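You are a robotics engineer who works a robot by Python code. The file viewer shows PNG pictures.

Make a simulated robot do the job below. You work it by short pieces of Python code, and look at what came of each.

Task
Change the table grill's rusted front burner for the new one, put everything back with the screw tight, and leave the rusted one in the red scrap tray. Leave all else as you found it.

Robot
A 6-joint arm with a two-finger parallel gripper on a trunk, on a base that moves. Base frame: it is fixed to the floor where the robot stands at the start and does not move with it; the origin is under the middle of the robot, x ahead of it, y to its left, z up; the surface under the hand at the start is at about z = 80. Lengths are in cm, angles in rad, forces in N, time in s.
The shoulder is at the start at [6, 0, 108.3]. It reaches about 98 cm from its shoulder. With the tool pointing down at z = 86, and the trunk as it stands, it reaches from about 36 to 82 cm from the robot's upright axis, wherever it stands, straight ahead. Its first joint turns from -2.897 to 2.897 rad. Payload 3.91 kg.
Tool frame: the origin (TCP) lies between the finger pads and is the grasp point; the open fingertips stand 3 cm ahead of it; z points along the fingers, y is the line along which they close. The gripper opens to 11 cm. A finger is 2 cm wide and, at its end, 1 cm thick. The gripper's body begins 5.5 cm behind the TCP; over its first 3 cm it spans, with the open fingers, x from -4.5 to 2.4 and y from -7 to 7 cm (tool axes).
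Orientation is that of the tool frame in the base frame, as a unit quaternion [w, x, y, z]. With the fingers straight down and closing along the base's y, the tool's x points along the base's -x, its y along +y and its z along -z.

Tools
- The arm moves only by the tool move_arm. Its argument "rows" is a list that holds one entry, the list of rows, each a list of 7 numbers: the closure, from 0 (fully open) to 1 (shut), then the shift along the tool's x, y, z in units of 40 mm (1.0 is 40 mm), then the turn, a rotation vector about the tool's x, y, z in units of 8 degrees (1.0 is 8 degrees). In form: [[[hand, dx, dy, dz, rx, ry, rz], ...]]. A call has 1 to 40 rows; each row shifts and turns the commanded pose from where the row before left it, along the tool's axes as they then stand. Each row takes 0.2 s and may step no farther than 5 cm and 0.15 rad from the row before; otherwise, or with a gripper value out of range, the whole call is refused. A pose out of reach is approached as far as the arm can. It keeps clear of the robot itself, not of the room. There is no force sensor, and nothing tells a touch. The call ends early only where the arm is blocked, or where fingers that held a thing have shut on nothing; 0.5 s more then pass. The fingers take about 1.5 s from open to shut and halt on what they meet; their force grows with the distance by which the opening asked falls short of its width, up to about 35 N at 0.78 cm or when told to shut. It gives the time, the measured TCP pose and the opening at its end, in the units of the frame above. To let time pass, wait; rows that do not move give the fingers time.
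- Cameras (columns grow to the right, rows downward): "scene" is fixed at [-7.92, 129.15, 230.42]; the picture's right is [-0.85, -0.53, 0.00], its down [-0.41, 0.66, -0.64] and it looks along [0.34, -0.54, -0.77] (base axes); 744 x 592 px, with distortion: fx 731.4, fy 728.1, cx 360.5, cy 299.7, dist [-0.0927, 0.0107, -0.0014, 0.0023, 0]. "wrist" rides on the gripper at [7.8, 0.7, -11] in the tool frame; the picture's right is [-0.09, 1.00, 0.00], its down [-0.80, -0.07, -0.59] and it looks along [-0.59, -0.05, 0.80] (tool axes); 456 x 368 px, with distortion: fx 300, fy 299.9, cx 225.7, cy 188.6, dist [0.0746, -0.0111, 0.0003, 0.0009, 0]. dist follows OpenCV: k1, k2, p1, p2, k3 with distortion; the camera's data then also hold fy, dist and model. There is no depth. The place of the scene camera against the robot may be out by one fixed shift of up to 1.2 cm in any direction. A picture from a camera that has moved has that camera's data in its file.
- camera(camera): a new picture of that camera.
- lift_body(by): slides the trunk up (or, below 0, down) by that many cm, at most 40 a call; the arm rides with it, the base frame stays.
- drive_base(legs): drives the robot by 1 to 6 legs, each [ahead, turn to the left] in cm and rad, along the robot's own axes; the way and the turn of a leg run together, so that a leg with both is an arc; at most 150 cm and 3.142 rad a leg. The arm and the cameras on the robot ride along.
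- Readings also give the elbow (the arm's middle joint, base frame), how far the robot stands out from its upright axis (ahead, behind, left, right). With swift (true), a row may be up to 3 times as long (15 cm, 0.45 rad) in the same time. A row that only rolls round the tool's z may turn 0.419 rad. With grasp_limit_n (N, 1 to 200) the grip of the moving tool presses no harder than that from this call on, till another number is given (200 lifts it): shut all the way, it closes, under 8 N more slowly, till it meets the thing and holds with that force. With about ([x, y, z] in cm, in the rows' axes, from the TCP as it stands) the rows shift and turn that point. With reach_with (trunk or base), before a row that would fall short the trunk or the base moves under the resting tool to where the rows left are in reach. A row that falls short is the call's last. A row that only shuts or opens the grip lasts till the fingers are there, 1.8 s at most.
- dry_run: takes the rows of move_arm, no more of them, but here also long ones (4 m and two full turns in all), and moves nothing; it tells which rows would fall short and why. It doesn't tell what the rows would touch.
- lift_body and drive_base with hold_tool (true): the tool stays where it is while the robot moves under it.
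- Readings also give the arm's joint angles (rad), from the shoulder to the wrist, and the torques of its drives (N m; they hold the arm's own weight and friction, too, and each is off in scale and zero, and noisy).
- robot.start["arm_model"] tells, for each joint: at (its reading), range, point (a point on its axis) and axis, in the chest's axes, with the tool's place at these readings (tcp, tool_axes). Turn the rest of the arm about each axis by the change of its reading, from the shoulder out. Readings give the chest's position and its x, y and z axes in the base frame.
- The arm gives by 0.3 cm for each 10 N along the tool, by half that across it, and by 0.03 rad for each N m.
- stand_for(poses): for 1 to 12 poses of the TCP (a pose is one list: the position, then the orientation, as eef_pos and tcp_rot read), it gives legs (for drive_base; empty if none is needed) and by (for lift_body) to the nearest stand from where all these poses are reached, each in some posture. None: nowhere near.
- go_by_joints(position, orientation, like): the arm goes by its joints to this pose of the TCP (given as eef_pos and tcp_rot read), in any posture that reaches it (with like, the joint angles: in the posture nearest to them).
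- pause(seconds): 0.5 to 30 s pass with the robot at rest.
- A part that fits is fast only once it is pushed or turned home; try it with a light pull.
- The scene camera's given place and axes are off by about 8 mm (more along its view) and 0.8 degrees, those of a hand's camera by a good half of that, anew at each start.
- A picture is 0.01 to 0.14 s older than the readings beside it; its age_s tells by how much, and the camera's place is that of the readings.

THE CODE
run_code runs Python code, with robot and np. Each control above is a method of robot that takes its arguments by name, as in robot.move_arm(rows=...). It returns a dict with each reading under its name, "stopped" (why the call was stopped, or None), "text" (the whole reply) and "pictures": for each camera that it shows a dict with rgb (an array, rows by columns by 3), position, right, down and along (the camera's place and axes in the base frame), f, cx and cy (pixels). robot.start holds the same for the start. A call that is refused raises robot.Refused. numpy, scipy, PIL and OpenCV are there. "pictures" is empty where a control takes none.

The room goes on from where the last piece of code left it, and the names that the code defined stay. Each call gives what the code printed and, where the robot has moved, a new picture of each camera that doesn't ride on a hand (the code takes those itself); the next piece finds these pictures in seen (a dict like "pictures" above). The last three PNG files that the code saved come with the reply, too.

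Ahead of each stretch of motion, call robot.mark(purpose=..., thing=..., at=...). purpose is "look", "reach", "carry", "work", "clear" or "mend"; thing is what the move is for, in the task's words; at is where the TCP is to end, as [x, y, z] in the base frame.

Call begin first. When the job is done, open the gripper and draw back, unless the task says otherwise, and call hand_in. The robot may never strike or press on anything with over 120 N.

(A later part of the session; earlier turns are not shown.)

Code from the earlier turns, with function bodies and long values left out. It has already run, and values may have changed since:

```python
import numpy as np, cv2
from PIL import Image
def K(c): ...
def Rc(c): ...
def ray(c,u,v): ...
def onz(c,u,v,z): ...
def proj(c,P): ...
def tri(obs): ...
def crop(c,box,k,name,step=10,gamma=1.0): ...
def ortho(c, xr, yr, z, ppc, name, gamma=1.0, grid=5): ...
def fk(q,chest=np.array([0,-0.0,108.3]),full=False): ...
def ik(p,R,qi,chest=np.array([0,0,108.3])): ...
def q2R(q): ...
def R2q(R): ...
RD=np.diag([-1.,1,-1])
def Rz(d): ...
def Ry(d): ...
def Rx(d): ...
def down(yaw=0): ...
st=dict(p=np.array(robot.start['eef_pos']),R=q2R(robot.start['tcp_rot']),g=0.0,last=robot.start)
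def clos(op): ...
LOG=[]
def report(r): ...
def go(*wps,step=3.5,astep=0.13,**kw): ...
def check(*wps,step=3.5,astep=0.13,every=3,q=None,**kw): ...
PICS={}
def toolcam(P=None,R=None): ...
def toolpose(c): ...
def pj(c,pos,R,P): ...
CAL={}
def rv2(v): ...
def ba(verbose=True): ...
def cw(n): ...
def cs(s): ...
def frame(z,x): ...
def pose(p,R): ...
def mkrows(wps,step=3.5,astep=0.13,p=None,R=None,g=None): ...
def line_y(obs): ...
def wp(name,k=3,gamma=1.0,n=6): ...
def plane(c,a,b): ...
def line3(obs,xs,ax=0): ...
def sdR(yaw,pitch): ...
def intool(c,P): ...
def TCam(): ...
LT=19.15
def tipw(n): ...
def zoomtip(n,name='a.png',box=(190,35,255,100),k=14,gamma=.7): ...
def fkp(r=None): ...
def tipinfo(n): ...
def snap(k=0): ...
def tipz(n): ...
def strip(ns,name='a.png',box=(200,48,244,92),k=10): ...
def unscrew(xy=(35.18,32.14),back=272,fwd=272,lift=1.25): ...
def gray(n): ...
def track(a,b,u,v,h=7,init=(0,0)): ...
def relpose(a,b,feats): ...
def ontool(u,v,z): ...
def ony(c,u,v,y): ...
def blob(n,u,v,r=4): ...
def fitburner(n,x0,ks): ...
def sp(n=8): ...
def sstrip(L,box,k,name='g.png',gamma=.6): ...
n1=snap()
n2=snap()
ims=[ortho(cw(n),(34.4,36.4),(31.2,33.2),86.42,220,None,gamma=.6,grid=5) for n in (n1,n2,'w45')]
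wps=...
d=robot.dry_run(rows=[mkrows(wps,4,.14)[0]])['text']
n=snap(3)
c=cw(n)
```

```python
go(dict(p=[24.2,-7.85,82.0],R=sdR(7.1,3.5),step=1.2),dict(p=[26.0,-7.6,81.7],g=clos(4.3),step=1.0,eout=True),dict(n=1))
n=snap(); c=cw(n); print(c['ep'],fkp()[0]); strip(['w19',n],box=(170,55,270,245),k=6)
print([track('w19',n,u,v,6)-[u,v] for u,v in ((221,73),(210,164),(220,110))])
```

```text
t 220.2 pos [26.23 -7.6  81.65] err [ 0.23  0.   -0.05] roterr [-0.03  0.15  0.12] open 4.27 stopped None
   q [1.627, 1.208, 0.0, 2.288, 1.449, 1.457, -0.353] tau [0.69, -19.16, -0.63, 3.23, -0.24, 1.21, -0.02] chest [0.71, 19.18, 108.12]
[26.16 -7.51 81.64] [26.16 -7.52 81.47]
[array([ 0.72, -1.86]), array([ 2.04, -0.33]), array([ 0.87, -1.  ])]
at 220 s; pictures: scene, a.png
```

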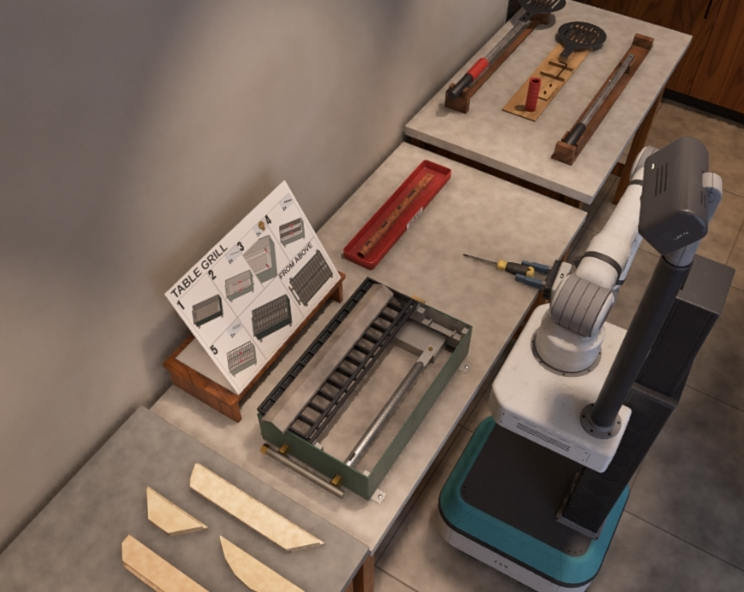

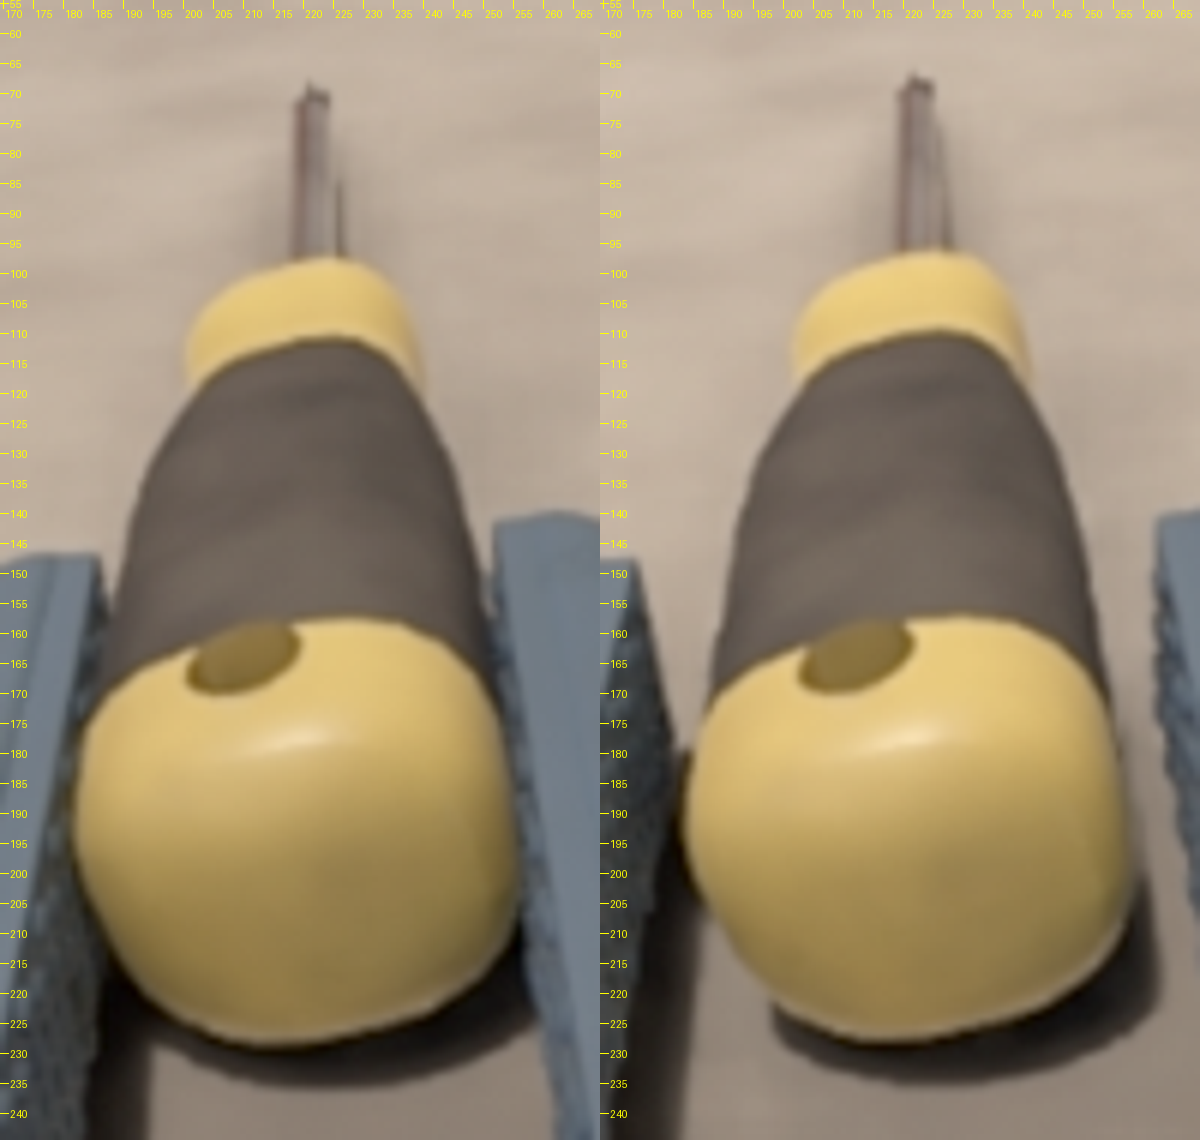

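```python
go(dict(p=[26.0,-7.66,81.7],R=sdR(7.1,2.9),g=clos(3.9),ein=False,eout=False),dict(n=1))
n=snap(); sh=np.array([track('w19',n,u,v,6)-[u,v] for u,v in ((221,73),(210,164),(220,110))]); print(sh)
if abs(sh[0,1])<.7:
    go(dict(g=1.0)); n=snap(); print(np.array([track('w19',n,u,v,6)-[u,v] for u,v in ((221,73),(210,164),(220,110))]))
    SD_POSE2=(st['p'].copy(),st['R'].copy(),st['last'])
strip(['w19',n],box=(170,55,270,245),k=5)
```

```text
t 220.7 pos [26.13 -7.61 81.5 ] err [ 0.13  0.05 -0.2 ] roterr [ 0.05 -0.38  0.2 ] open 3.91 stopped None
   q [1.625, 1.22, 0.0, 2.276, 1.443, 1.475, -0.353] tau [1.22, -19.52, -0.63, 3.1, -0.36, 1.28, -0.05] chest [0.71, 19.17, 108.12]
[[-0.07  0.89]
 [-0.64 -2.16]
 [-0.18 -0.67]]
at 221 s; pictures: scene, a.png
```

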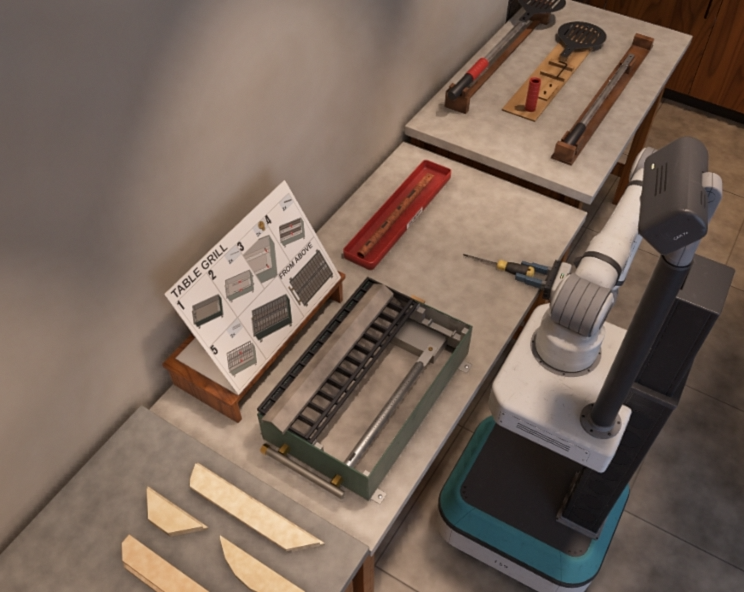

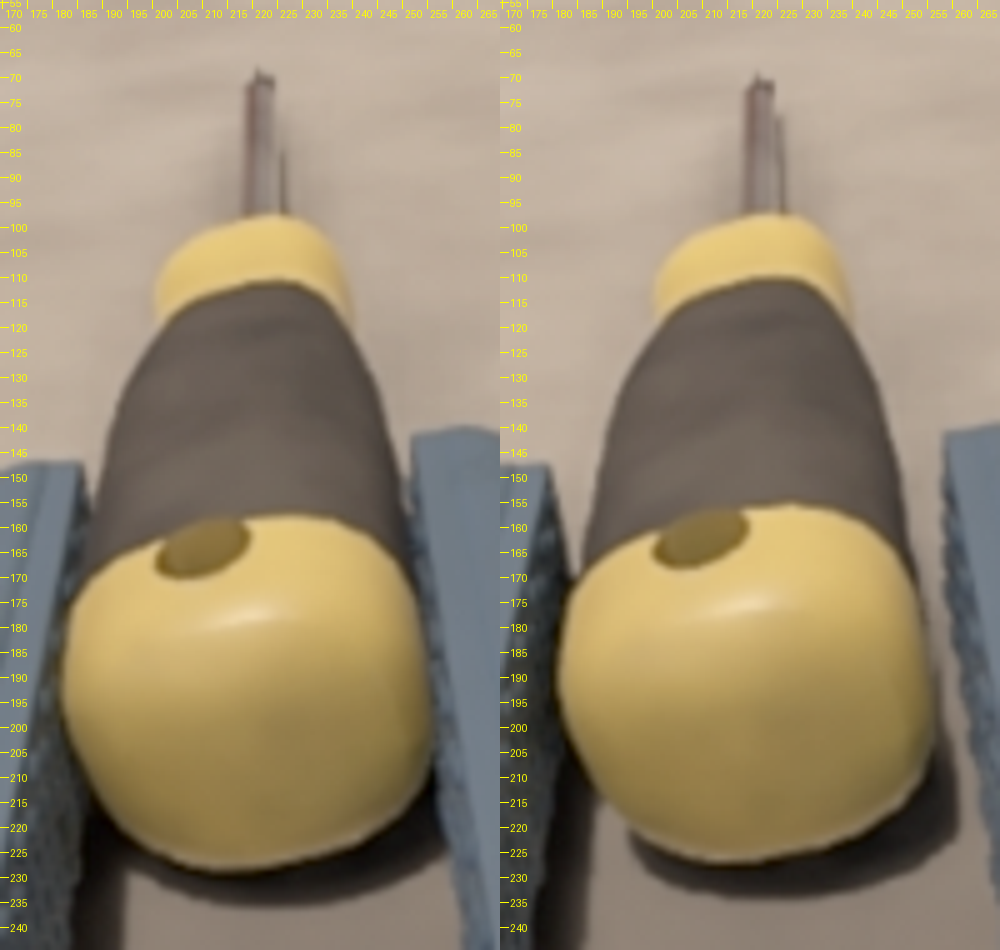

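```python
go(dict(R=sdR(7.1,3.08),ein=False,eout=False),dict(g=1.0))
SD_POSE2=(st['p'].copy(),st['R'].copy(),st['last'])
n=snap(); NG=n; sh=np.array([track('w19',n,u,v,6)-[u,v] for u,v in ((221,73),(210,164),(220,110))]); print(sh,cw(n)['ep'])
TIP=np.array([-sh[0,1]*.095,0.02+sh[0,0]*.095,LT]); print(TIP)
robot.mark(purpose='carry',thing='screwdriver',at=[35.2,32.15,106.2])
R180=down(180); tgt=np.array([35.2,32.14,86.42+LT+.8])-R180@np.array([TIP[0],TIP[1],0])
wps=[dict(p=[25.8,-7.7,87],R=sdR(7,7),step=2.5),dict(p=[30,-7,102],R=sdR(24,45)),dict(p=[36,6,113],R=sdR(50,80)),dict(p=[36,15,115],R=down(-70),astep=.3),dict(p=[35.6,29,115],spin=110,astep=.38),dict(p=[tgt[0],tgt[1],113],spin=40,astep=.38),dict(p=[tgt[0],tgt[1],108.2],spin=100,astep=.38,eout=True),dict(p=tgt,step=.8)]
check(*wps,step=4,astep=.14,every=8)
d=robot.dry_run(rows=[mkrows(wps,4,.14)[0][:40]])['text']; assert d=='every row is in reach',d
go(*wps,step=4,astep=.14,swift=True)
n=snap(3); tipinfo(n); zoomtip(n); print(proj(TCam(),[TIP,TIP+[0,0,.8]]))
```

```text
t 221.4 pos [26.12 -7.61 81.55] err [ 0.12  0.05 -0.15] roterr [-0.2  -0.25 -0.04] open 3.26 stopped None
   q [1.625, 1.216, 0.0, 2.279, 1.445, 1.47, -0.356] tau [0.97, -18.61, -0.54, 3.17, -0.3, 1.03, -0.04] chest [0.7, 19.18, 108.13]
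[[-0.53  0.87]
 [-0.47 -2.1 ]
 [-0.21 -0.69]] [26.18 -7.59 81.6 ]
[-0.08 -0.03 19.15]
0 [25.98 -7.66 82.31] [ 1.61  1.19  0.    2.3   1.44  1.46 -0.35] 
8 [29.3  -7.12 99.5 ] [1.34 0.3  0.   2.46 1.17 1.   0.44] 
16 [ 36.     8.25 113.5 ] [ 0.44 -0.18  0.    2.25  0.15  1.06  1.49] 
24 [ 35.67  26.67 115.  ] [-0.25 -0.22  0.    2.24  0.    1.13 -0.13] 
32 [ 35.28  32.11 108.49] [-0.42 -0.1   0.    2.32  0.    0.92 -2.61] 
37 [ 35.28  32.11 106.37] [-0.42 -0.07  0.    2.36  0.    0.85 -2.72] 
t 229.3 pos [ 35.28  32.2  106.28] err [-0.    0.09 -0.09] roterr [ 0.11 -0.    0.23] open 3.26 stopped None
   q [-0.394, -0.068, 0.0, 2.361, 0.002, 0.846, -2.724] tau [0.63, -8.28, -0.5, -6.29, 0.15, 0.03, 0.03] chest [0.71, 19.19, 108.12]
w84 tip [35.21 32.34 87.14] fk tip [35.26 32.31 87.03] cmd tip [35.2  32.14 87.22] screw px [223.2   65.62]
[[221.03  70.88]
 [221.06  68.46]]
at 229 s; pictures: scene, w84.png, a.png
```

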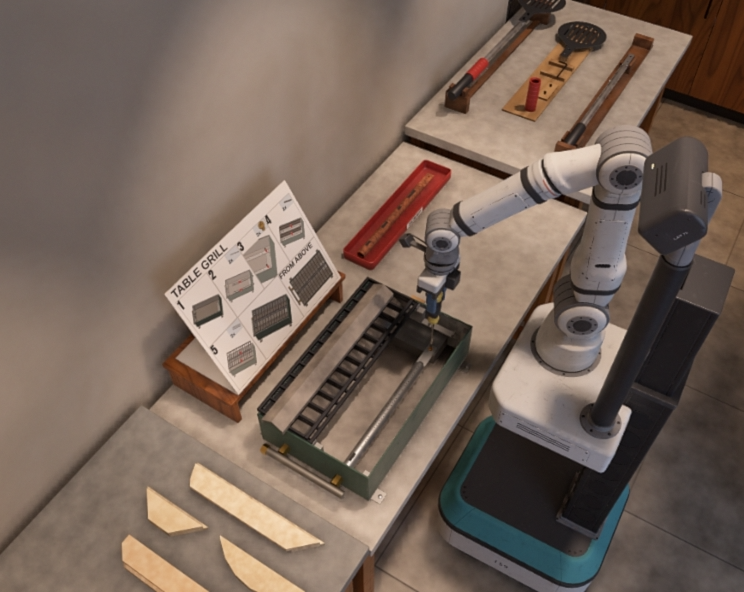

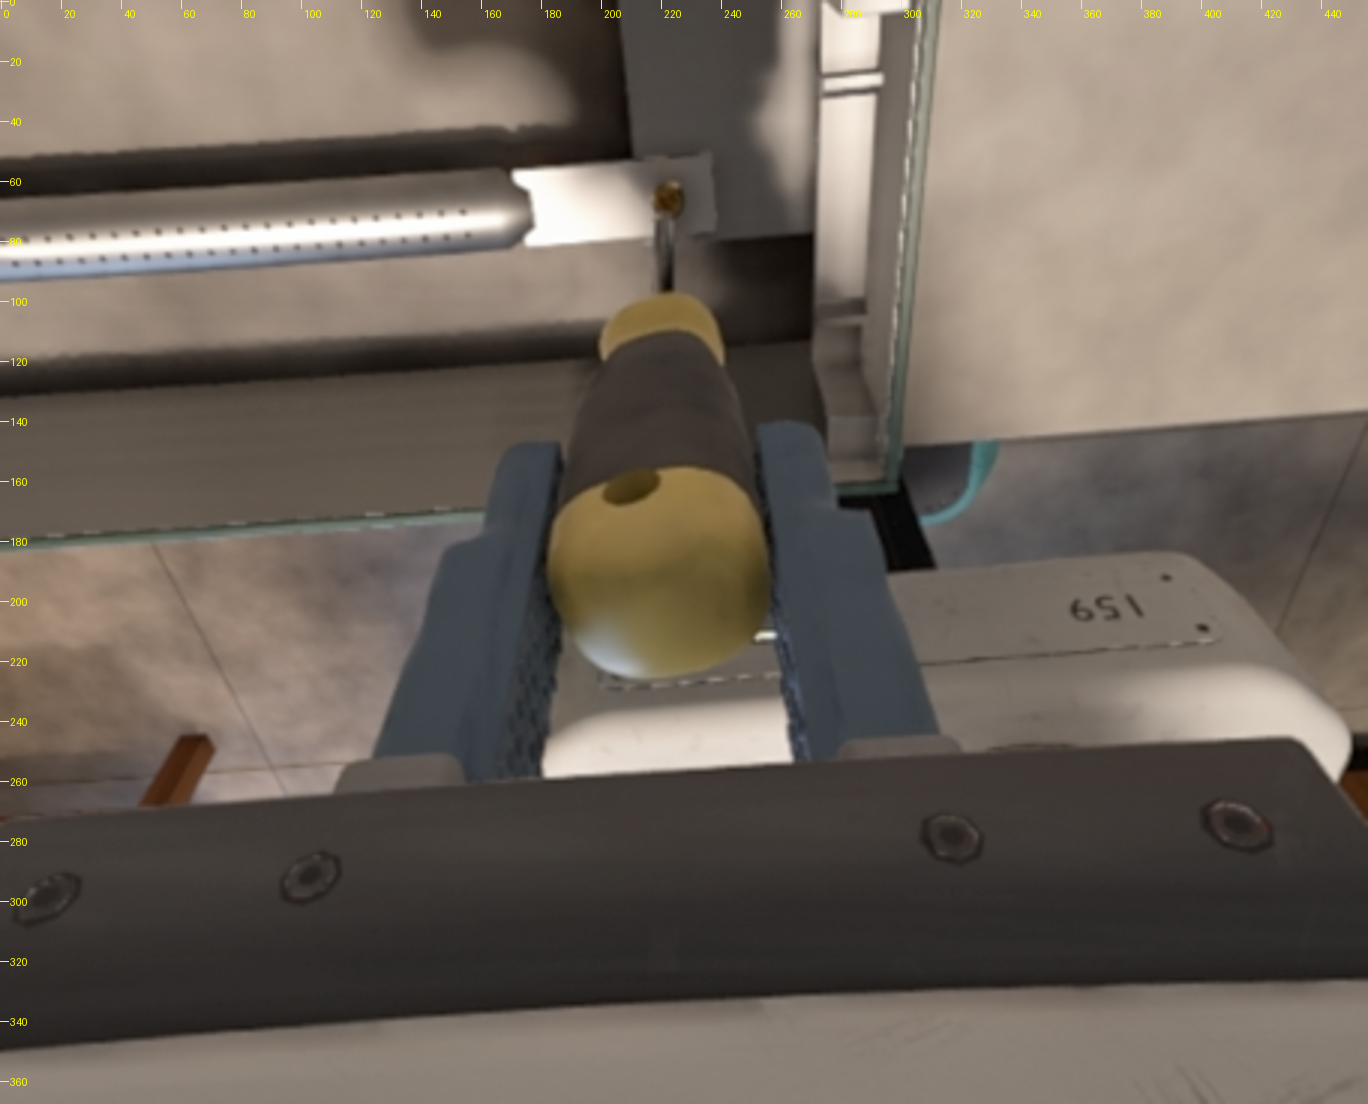

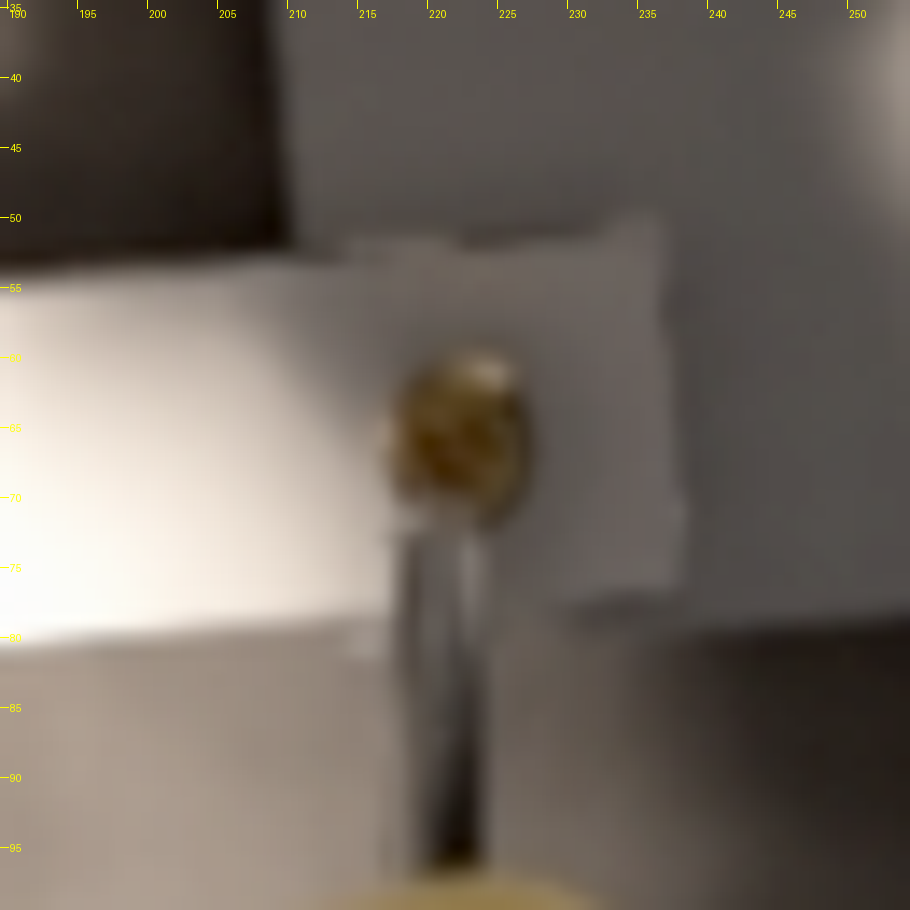

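```python
robot.mark(purpose='work',thing='screw',at=[35.38,32.05,105.1])
go(dict(p=st['p']+[.12,-.09,-.55],step=.25,eout=True),dict(n=1))
n=snap(); tipinfo(n); zoomtip(n)
```

```text
t 230.6 pos [ 35.47  32.18 105.68] err [ 0.07  0.16 -0.14] roterr [ 0.11 -0.    0.23] open 3.26 stopped None
   q [-0.389, -0.054, 0.0, 2.367, 0.002, 0.829, -2.73] tau [0.65, -8.06, -0.62, -6.36, 0.17, 0.05, 0.01] chest [0.72, 19.2, 108.13]
w85 tip [35.36 32.3  86.57] fk tip [35.34 32.18 86.42] cmd tip [35.32 32.05 86.67] screw px [222.92  68.96]
at 231 s; pictures: scene, a.png
```

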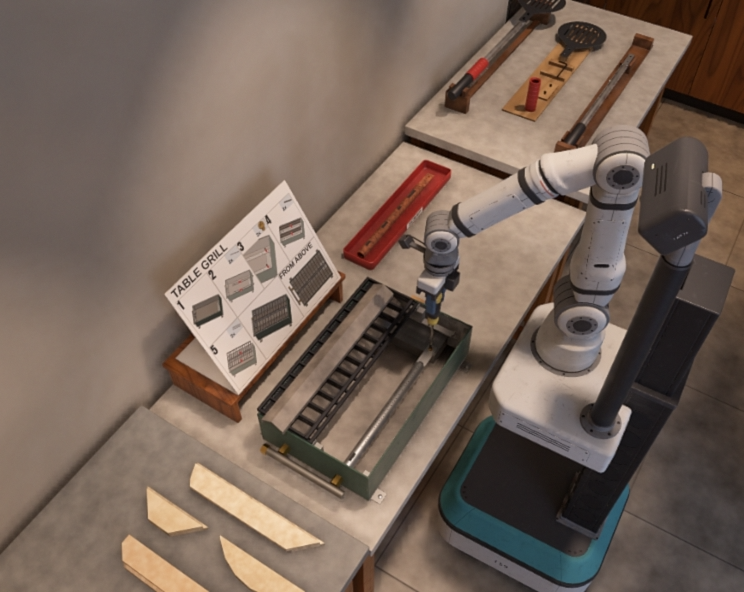

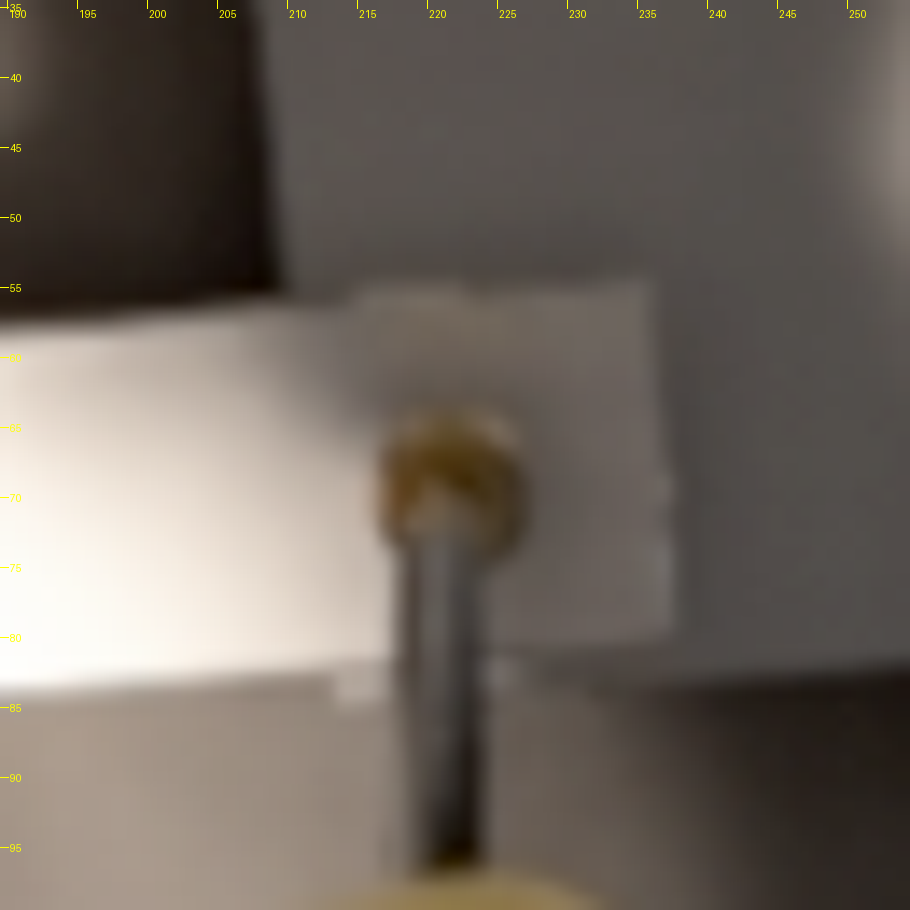

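```python
def ecc(R): return R@np.array([TIP[0],TIP[1],0])
def spinwps(deg,dz=0,astep=.4):
    _,poses=mkrows([dict(spin=deg,p=st['p']+[0,0,dz],astep=astep)]); e0=ecc(st['R'])
    return [dict(p=p+e0-ecc(R),R=R,astep=.45,ein=False,eout=False) for p,R,g in poses]
go(dict(p=[st['p'][0]-.02,st['p'][1]-.04,105.08],step=.2))
n1=snap(); tipinfo(n1); ns=[n1]
if tipz(n1)<86.24:
    go(*spinwps(-318,-.12,.25),swift=True)
    ns.append(snap()); tipinfo(ns[-1])
strip(ns)
```

```text
t 232.1 pos [ 35.49  32.14 105.39] err [0.11 0.16 0.31] roterr [-0.11  0.23  0.11] open 3.26 stopped None
   q [-0.389, -0.042, 0.0, 2.368, 0.0, 0.82, -2.726] tau [0.35, -4.79, -0.7, -4.23, 0.17, -0.41, 0.04] chest [0.42, 19.19, 108.16]
w86 tip [35.31 32.17 86.17] fk tip [35.1  32.13 86.06] cmd tip [35.3  32.01 85.93] screw px [221.52  69.79]
t 237.5 pos [ 35.38  32.19 105.2 ] err [-0.    0.15  0.24] roterr [-0.19  0.17  0.45] open 3.26 stopped None
   q [-0.394, -0.04, 0.0, 2.37, -0.003, 0.817, 2.826] tau [0.9, -4.02, -0.38, -3.28, 0.3, -0.16, -0.02] chest [0.41, 19.2, 108.15]
w87 tip [35.27 32.1  86.06] fk tip [35.02 32.12 85.93] cmd tip [35.3  32.01 85.81] screw px [221.68  69.91]
at 237 s; pictures: scene, a.png
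```

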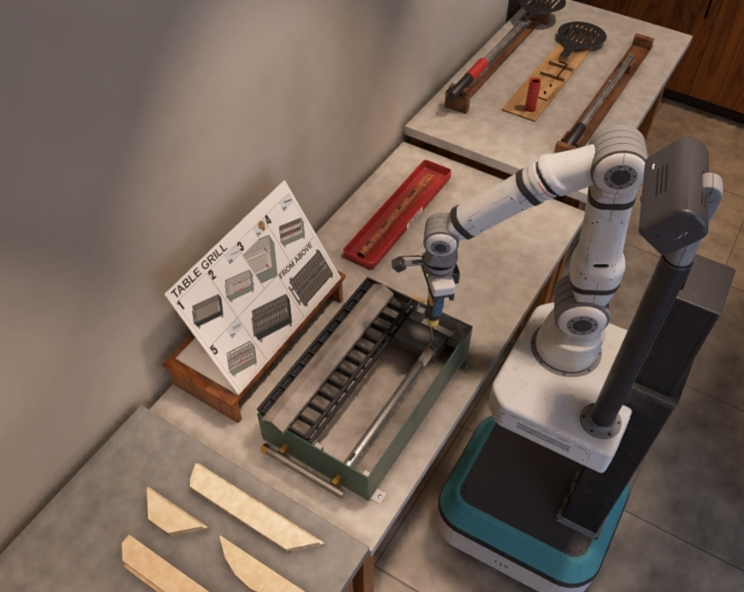

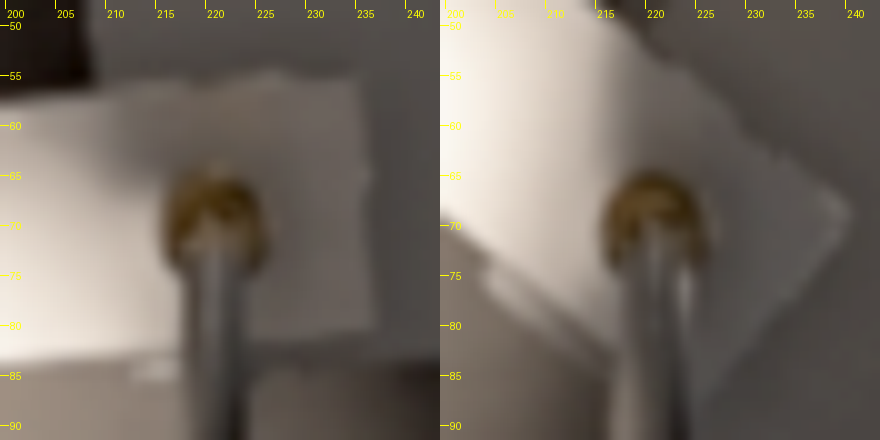

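```python
ZI=[float(tipz('w86')),float(tipz('w87'))]
def reseat(back=272,xy=(35.27,32.02),press=.28):
    go(dict(p=[st['p'][0],st['p'][1],ZI[-1]+LT+1.0],step=.6,eout=True),dict(spin=back,astep=.41,ein=True))
    p=np.array([xy[0],xy[1],ZI[-1]+LT-press])-ecc(st['R'])
    go(dict(p=p+[0,0,press+.6],step=.4,ein=False),dict(p=p,step=.28))
    n=snap(); tipinfo(n); return n,tipz(n)<ZI[-1]+.14
n,ok=reseat(); ns=[n]; print(ok)
if ok:
    go(*spinwps(-272,-.1,.36),swift=True); ns.append(snap()); tipinfo(ns[-1]); ZI.append(float(tipz(ns[-1])))
strip(ns); print(np.array(ZI))
crop(PICS[ns[-1]],(0,0,456,368),3,'b.png',step=20,gamma=.8)
```

```text
t 241.4 pos [ 35.48  32.14 105.88] err [ 0.1   0.1  -0.27] roterr [ 0.04  0.11 -0.05] open 3.26 stopped None
   q [-0.389, -0.054, 0.0, 2.36, 0.0, 0.84, -1.923] tau [0.45, -7.43, -0.68, -6.59, 0.06, -0.01, 0.0] chest [0.46, 19.21, 108.14]
t 242.8 pos [ 35.32  32.09 105.14] err [0.01 0.15 0.27] roterr [ 0.11 -0.04 -0.26] open 3.26 stopped None
   q [-0.387, -0.044, 0.0, 2.375, 0.003, 0.812, -1.922] tau [0.42, -4.26, -0.55, -2.54, -0.05, 0.08, 0.07] chest [0.4, 19.2, 108.17]
w88 tip [35.35 32.2  86.03] fk tip [35.05 32.18 85.93] cmd tip [35.27 32.02 85.72] screw px [221.31  70.11]
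True
t 246.5 pos [ 35.45  32.29 105.2 ] err [0.1  0.24 0.43] roterr [-0.44  0.2   0.2 ] open 3.26 stopped None
   q [-0.396, -0.035, 0.0, 2.367, -0.005, 0.817, 2.833] tau [1.08, -4.14, -0.47, -1.98, 0.33, -0.54, -0.01] chest [0.4, 19.19, 108.15]
w89 tip [35.28 32.21 86.04] fk tip [35.08 32.15 85.87] cmd tip [35.27 32.02 85.62] screw px [222.46  70.79]
[86.05 86.   85.96]
at 246 s; pictures: scene, a.png, b.png
```

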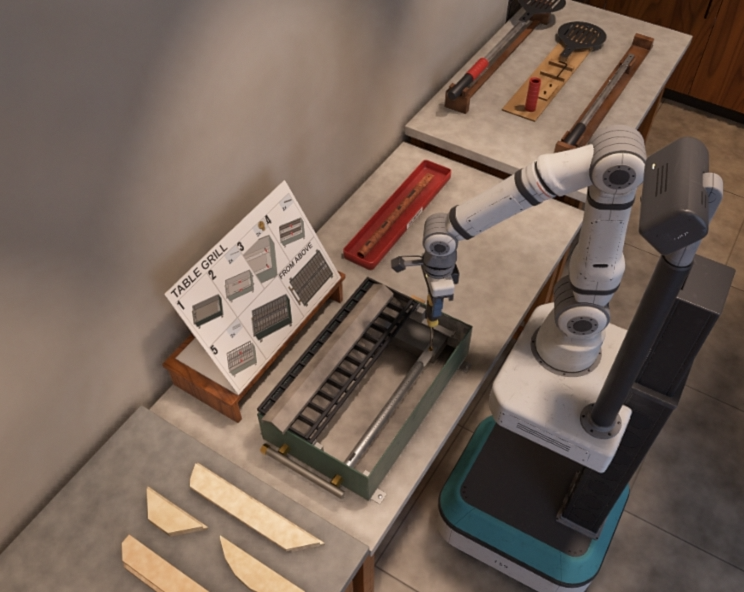

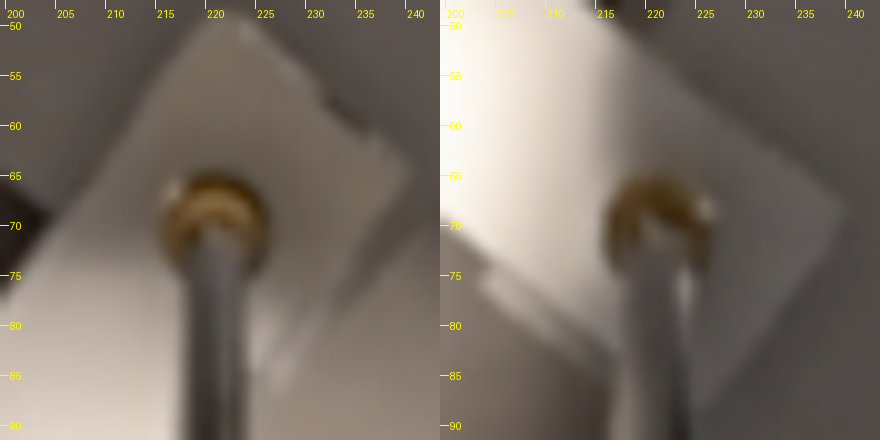

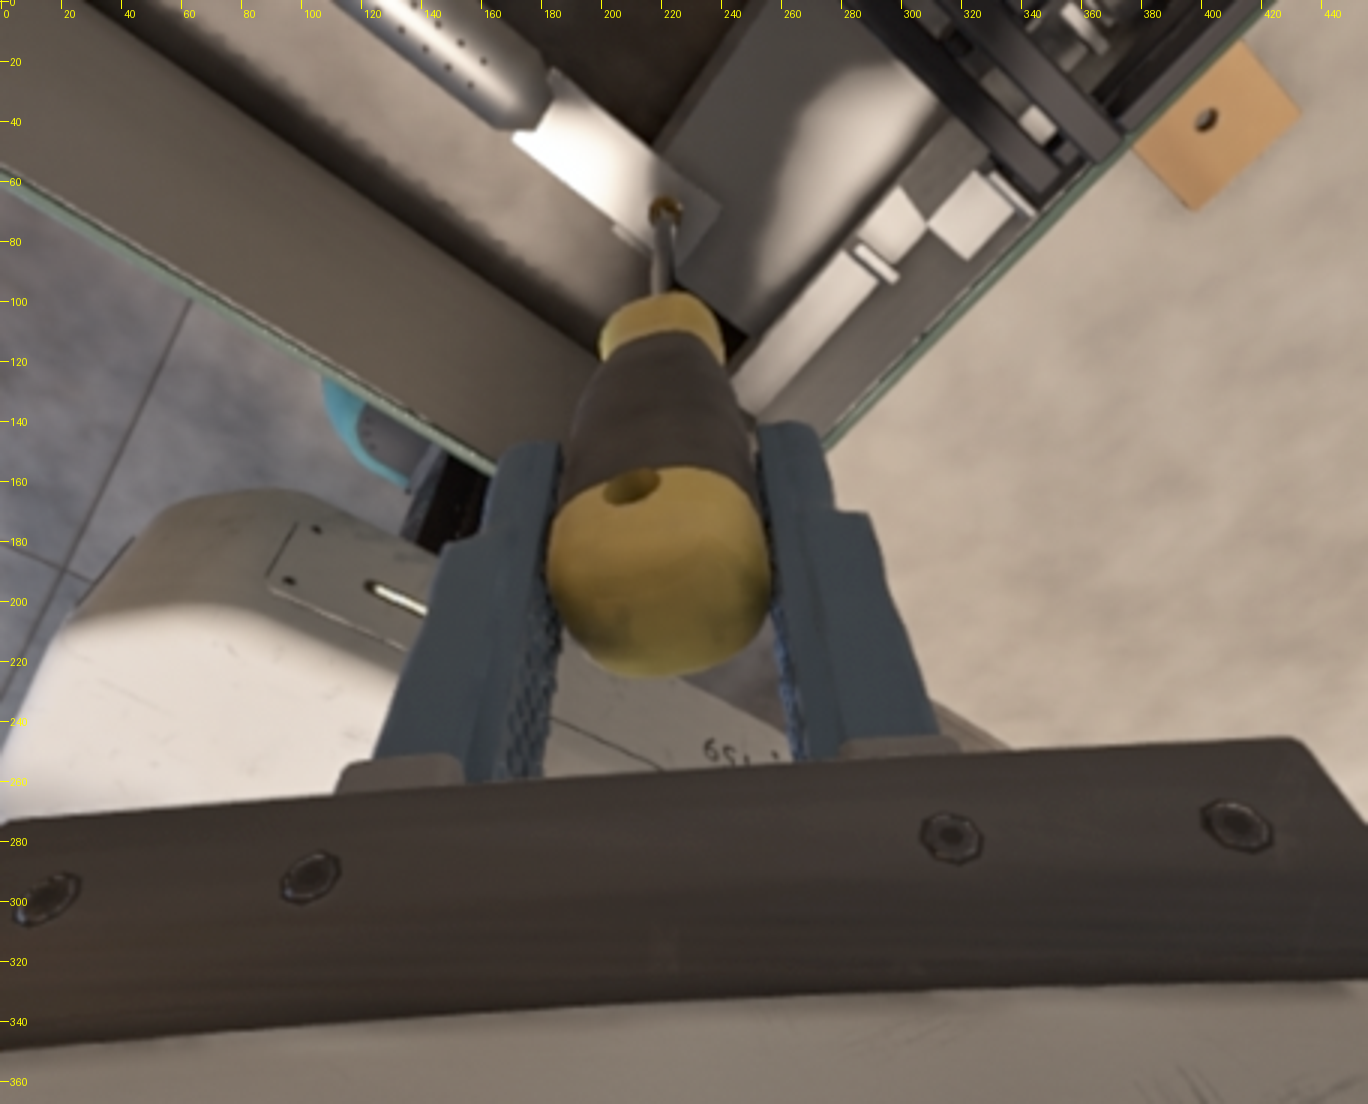

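```python
F2=[(401,39,80.8),(397,69,80.8),(432,37,80.8),(309,74,91.7),(322,85,91.7),(291,87,89),(337,64,92.7),(346,41,91.7),(171,46,85.8),(158,24,86.9),(143,13,86.9),(217,47,83),(247,111,85),(105,175,80),(96,193,84),(124,195,84)]
x,e=relpose('w87','w89',F2); print(np.round(x,3).tolist(),e)
assert x[2]<-.04
ZI[-1]=ZI[-2]+x[2]
def reseat(back=272,xy=(35.27,32.04),press=.28):
    R1=Rz(back)@st['R']; p=np.array([xy[0],xy[1],ZI[-1]+LT-press])-ecc(R1)
    go(dict(p=[st['p'][0],st['p'][1],ZI[-1]+LT+1.05],step=.6,eout=True),dict(spin=back,astep=.41,ein=True,eout=True),dict(p=p+[0,0,press+.6],step=.3),dict(p=p,step=.28))
    n=snap(); tipinfo(n); return n,tipz(n)<ZI[-1]+.14
n,ok=reseat(); ns=[n]; print(ok)
if ok:
    go(*spinwps(-272,-.1,.33),swift=True); ns.append(snap()); tipinfo(ns[-1]); x,e=relpose('w87',ns[-1],F2); print(np.round(x,3).tolist(),e); ZI.append(ZI[1]+x[2])
strip(ns); print(np.array(ZI))
```

```text
[0.009, 0.02, -0.078, -0.121, 0.105, -0.253] 0.08414830494955829
t 251.8 pos [ 35.3   32.15 105.27] err [-0.01  0.19  0.48] roterr [-0.09 -0.21 -0.05] open 3.23 stopped None
   q [-0.393, -0.044, 0.0, 2.377, -0.003, 0.806, -1.915] tau [0.43, -2.51, -0.51, -0.74, 0.12, -0.33, 0.01] chest [0.39, 19.19, 108.17]
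w90 tip [35.36 32.29 86.03] fk tip [35.14 32.23 85.88] cmd tip [35.27 32.04 85.64] screw px [221.97  69.44]
True
t 255.6 pos [ 35.34  32.22 105.04] err [-0.01  0.15  0.35] roterr [-0.26  0.02  0.2 ] open 3.23 stopped None
   q [-0.394, -0.037, 0.0, 2.372, -0.005, 0.812, 2.833] tau [0.26, -2.17, -0.63, -1.7, 0.1, -0.28, -0.02] chest [0.38, 19.18, 108.15]
w91 tip [35.26 32.14 85.95] fk tip [35.02 32.06 85.79] cmd tip [35.27 32.04 85.54] screw px [222.06  70.46]
[-0.008, 0.017, -0.16, -0.003, -0.058, -0.367] 0.09804058269215687
[86.05 86.   85.92 85.84]
at 256 s; pictures: scene, a.png
```

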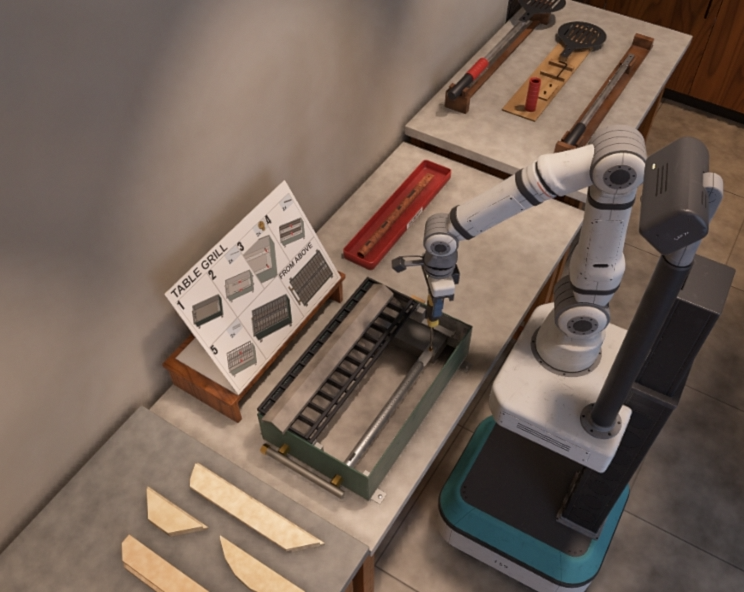

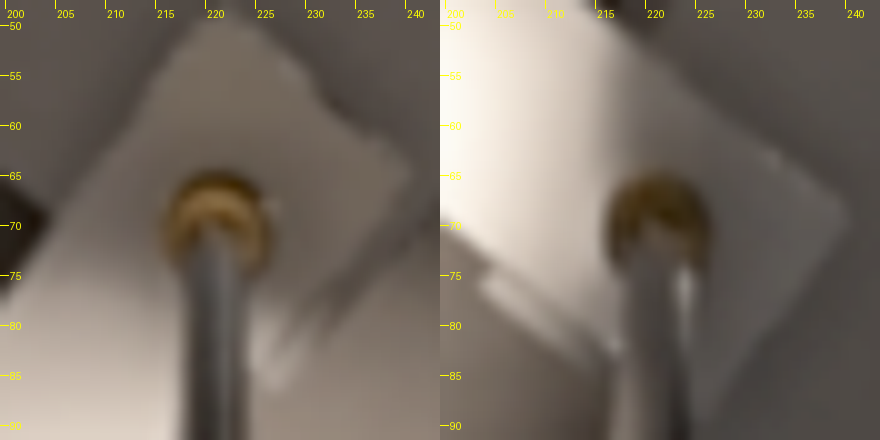

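```python
n,ok=reseat(press=.45); ns=[n]; print(ok)
TQ=[]
def yawof(R): return np.degrees(np.arctan2((R@RD.T)[1,0],(R@RD.T)[0,0]))
def turn(deg,dz=0,astep=.12):
    if abs(deg)>40: go(*spinwps(deg,dz,.25),swift=True)
    else:
        R1=Rz(deg)@st['R']; go(dict(p=st['p']+ecc(st['R'])-ecc(R1)+[0,0,dz],R=R1,astep=astep,ein=False,eout=False))
    n=snap(); r=st['last']; slip=track(ns[0],n,210,162,9)-[210,162]
    TQ.append((round(yawof(st['R']),1),round(yawof(cw(n)['eR']),1),r['joint torques'][6],round(float(tipz(n)),2),np.round(slip,2).tolist(),r['opening'],n)); print('   >>',TQ[-1]); return r['joint torques'][6],slip
if ok:
    t,sl=turn(-120,-.08)
    while abs(t)<.13 and abs(sl[0])<1 and yawof(st['R'])>-122:
        t,sl=turn(-18,-.02)
strip([ns[0],TQ[-1][-1]])
```

```text
t 260.8 pos [ 35.38  32.   105.04] err [0.07 0.04 0.5 ] roterr [-0.06  0.15  0.2 ] open 3.23 stopped None
   q [-0.387, -0.038, 0.0, 2.374, 0.002, 0.81, -1.929] tau [1.32, -1.76, -0.37, 0.54, 0.24, -0.45, -0.06] chest [0.38, 19.19, 108.18]
w92 tip [35.34 32.16 85.89] fk tip [35.06 32.14 85.79] cmd tip [35.27 32.04 85.39] screw px [220.99  70.82]
True
t 263.4 pos [ 35.02  32.2  105.13] err [-0.16  0.15  0.67] roterr [ 0.06 -0.45  0.48] open 3.23 stopped None
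   q [-0.398, -0.045, 0.0, 2.382, -0.005, 0.799, 0.178] tau [0.39, -1.12, -0.53, 0.47, 0.03, -0.28, -0.01] chest [0.37, 19.18, 108.15]
   >> (np.float64(14.0), np.float64(14.4), -0.01, 85.85, [2.88, -0.85], 3.23, 'w93')
at 263 s; pictures: scene, a.png
```

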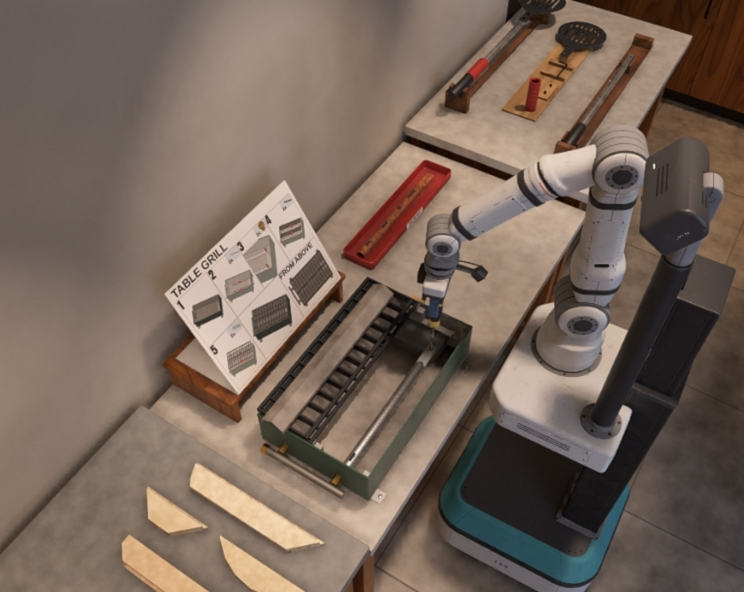

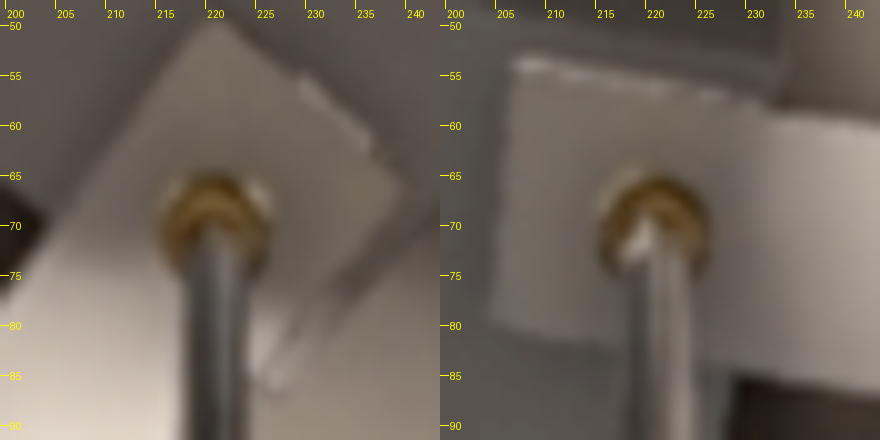

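```python
strip([NG,'w92','w93'],box=(175,130,265,230),k=6)
print([l[2]['joint torques'][6] for l in LOG[-22:]])
```

```text
[-0.01, -0.02, 0.0, 0.01, -0.01, -0.04, -0.01, -0.03, -0.02, -0.05, -0.04, 0.03, 0.01, 0.04, -0.02, 0.0, 0.07, -0.01, 0.01, -0.02, -0.06, -0.01]
at 263 s; pictures: a.png
```

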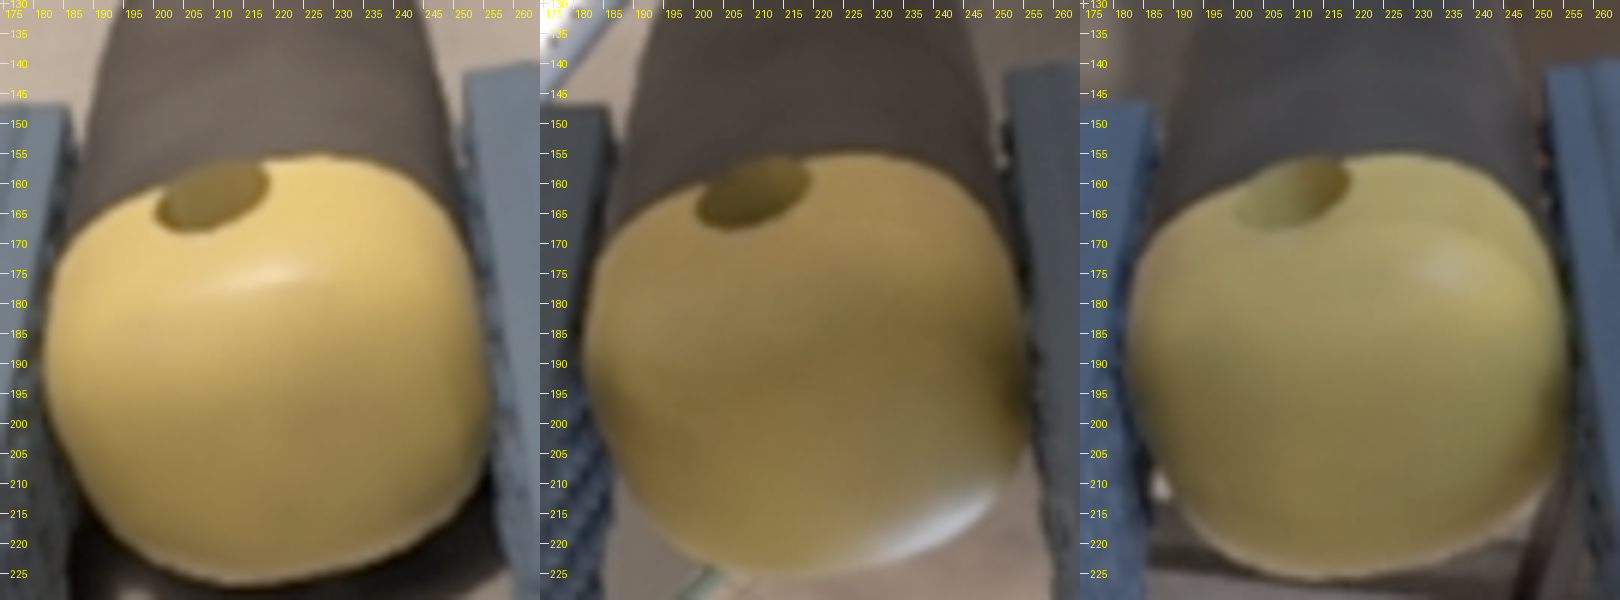

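```python
t=0; sl=[0,0]
while abs(t)<.11 and abs(sl[0])<2 and yawof(st['R'])>-122:
    ns=[TQ[-1][-1]]; t,sl=turn(-18,0,astep=.145)
strip([x[-1] for x in TQ[-3:]]); strip(['w92',TQ[-1][-1]],'b.png',box=(175,130,265,230),k=6)
```

```text
t 264.4 pos [ 35.22  32.26 104.98] err [0.03 0.18 0.52] roterr [-0.01 -0.34  0.33] open 3.23 stopped None
   q [-0.396, -0.044, 0.0, 2.379, -0.003, 0.803, 0.49] tau [1.44, -0.9, -0.51, 1.01, 0.14, 0.11, -0.08] chest [0.37, 19.19, 108.15]
   >> (np.float64(-4.0), np.float64(-3.7), -0.08, 85.82, [-0.09, 0.05], 3.23, 'w94')
t 265.4 pos [ 35.23  32.25 104.98] err [0.02 0.15 0.52] roterr [ 0.07 -0.25  0.21] open 3.23 stopped None
   q [-0.396, -0.044, 0.0, 2.381, -0.002, 0.801, 0.806] tau [0.56, -0.44, -0.79, 0.16, 0.06, -0.16, -0.06] chest [0.39, 19.19, 108.15]
   >> (np.float64(-22.0), np.float64(-21.7), -0.06, 85.8, [-0.16, 0.01], 3.23, 'w95')
t 266.5 pos [ 35.23  32.25 104.97] err [0.   0.13 0.51] roterr [-0.12 -0.32  0.38] open 3.23 stopped None
   q [-0.396, -0.044, 0.0, 2.381, -0.003, 0.799, 1.121] tau [0.52, -1.86, -0.44, -0.77, 0.18, -0.12, 0.04] chest [0.65, 19.09, 108.22]
   >> (np.float64(-40.0), np.float64(-39.7), 0.04, 85.87, [-0.26, 0.1], 3.23, 'w96')
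t 267.4 pos [ 35.27  32.3  104.94] err [0.02 0.17 0.48] roterr [-0.32 -0.35  0.1 ] open 3.23 stopped None
   q [-0.403, -0.042, 0.0, 2.379, -0.01, 0.801, 1.449] tau [0.43, -0.43, -0.54, -0.16, 0.32, -0.19, -0.01] chest [0.66, 19.1, 108.22]
   >> (np.float64(-58.0), np.float64(-58.0), -0.01, 85.85, [0.03, -0.05], 3.23, 'w97')
t 268.3 pos [ 35.47  32.23 104.96] err [0.19 0.1  0.5 ] roterr [-0.05 -0.25  0.22] open 3.23 stopped None
   q [-0.4, -0.04, 0.0, 2.377, -0.007, 0.803, 1.754] tau [0.41, -0.63, -0.68, 0.19, 0.42, -0.26, 0.02] chest [0.67, 19.09, 108.22]
   >> (np.float64(-76.0), np.float64(-75.8), 0.02, 85.84, [-0.03, 0.03], 3.23, 'w98')
t 269.2 pos [ 35.51  32.2  104.96] err [0.2  0.08 0.5 ] roterr [-0.25 -0.23  0.35] open 3.23 stopped None
   q [-0.398, -0.04, 0.0, 2.377, -0.005, 0.803, 2.061] tau [-0.04, -0.54, -0.54, -0.07, 0.41, -0.19, 0.16] chest [0.68, 19.07, 108.22]
   >> (np.float64(-94.0), np.float64(-93.6), 0.16, 85.8, [0.19, 0.01], 3.23, 'w99')
at 269 s; pictures: scene, a.png, b.png
```

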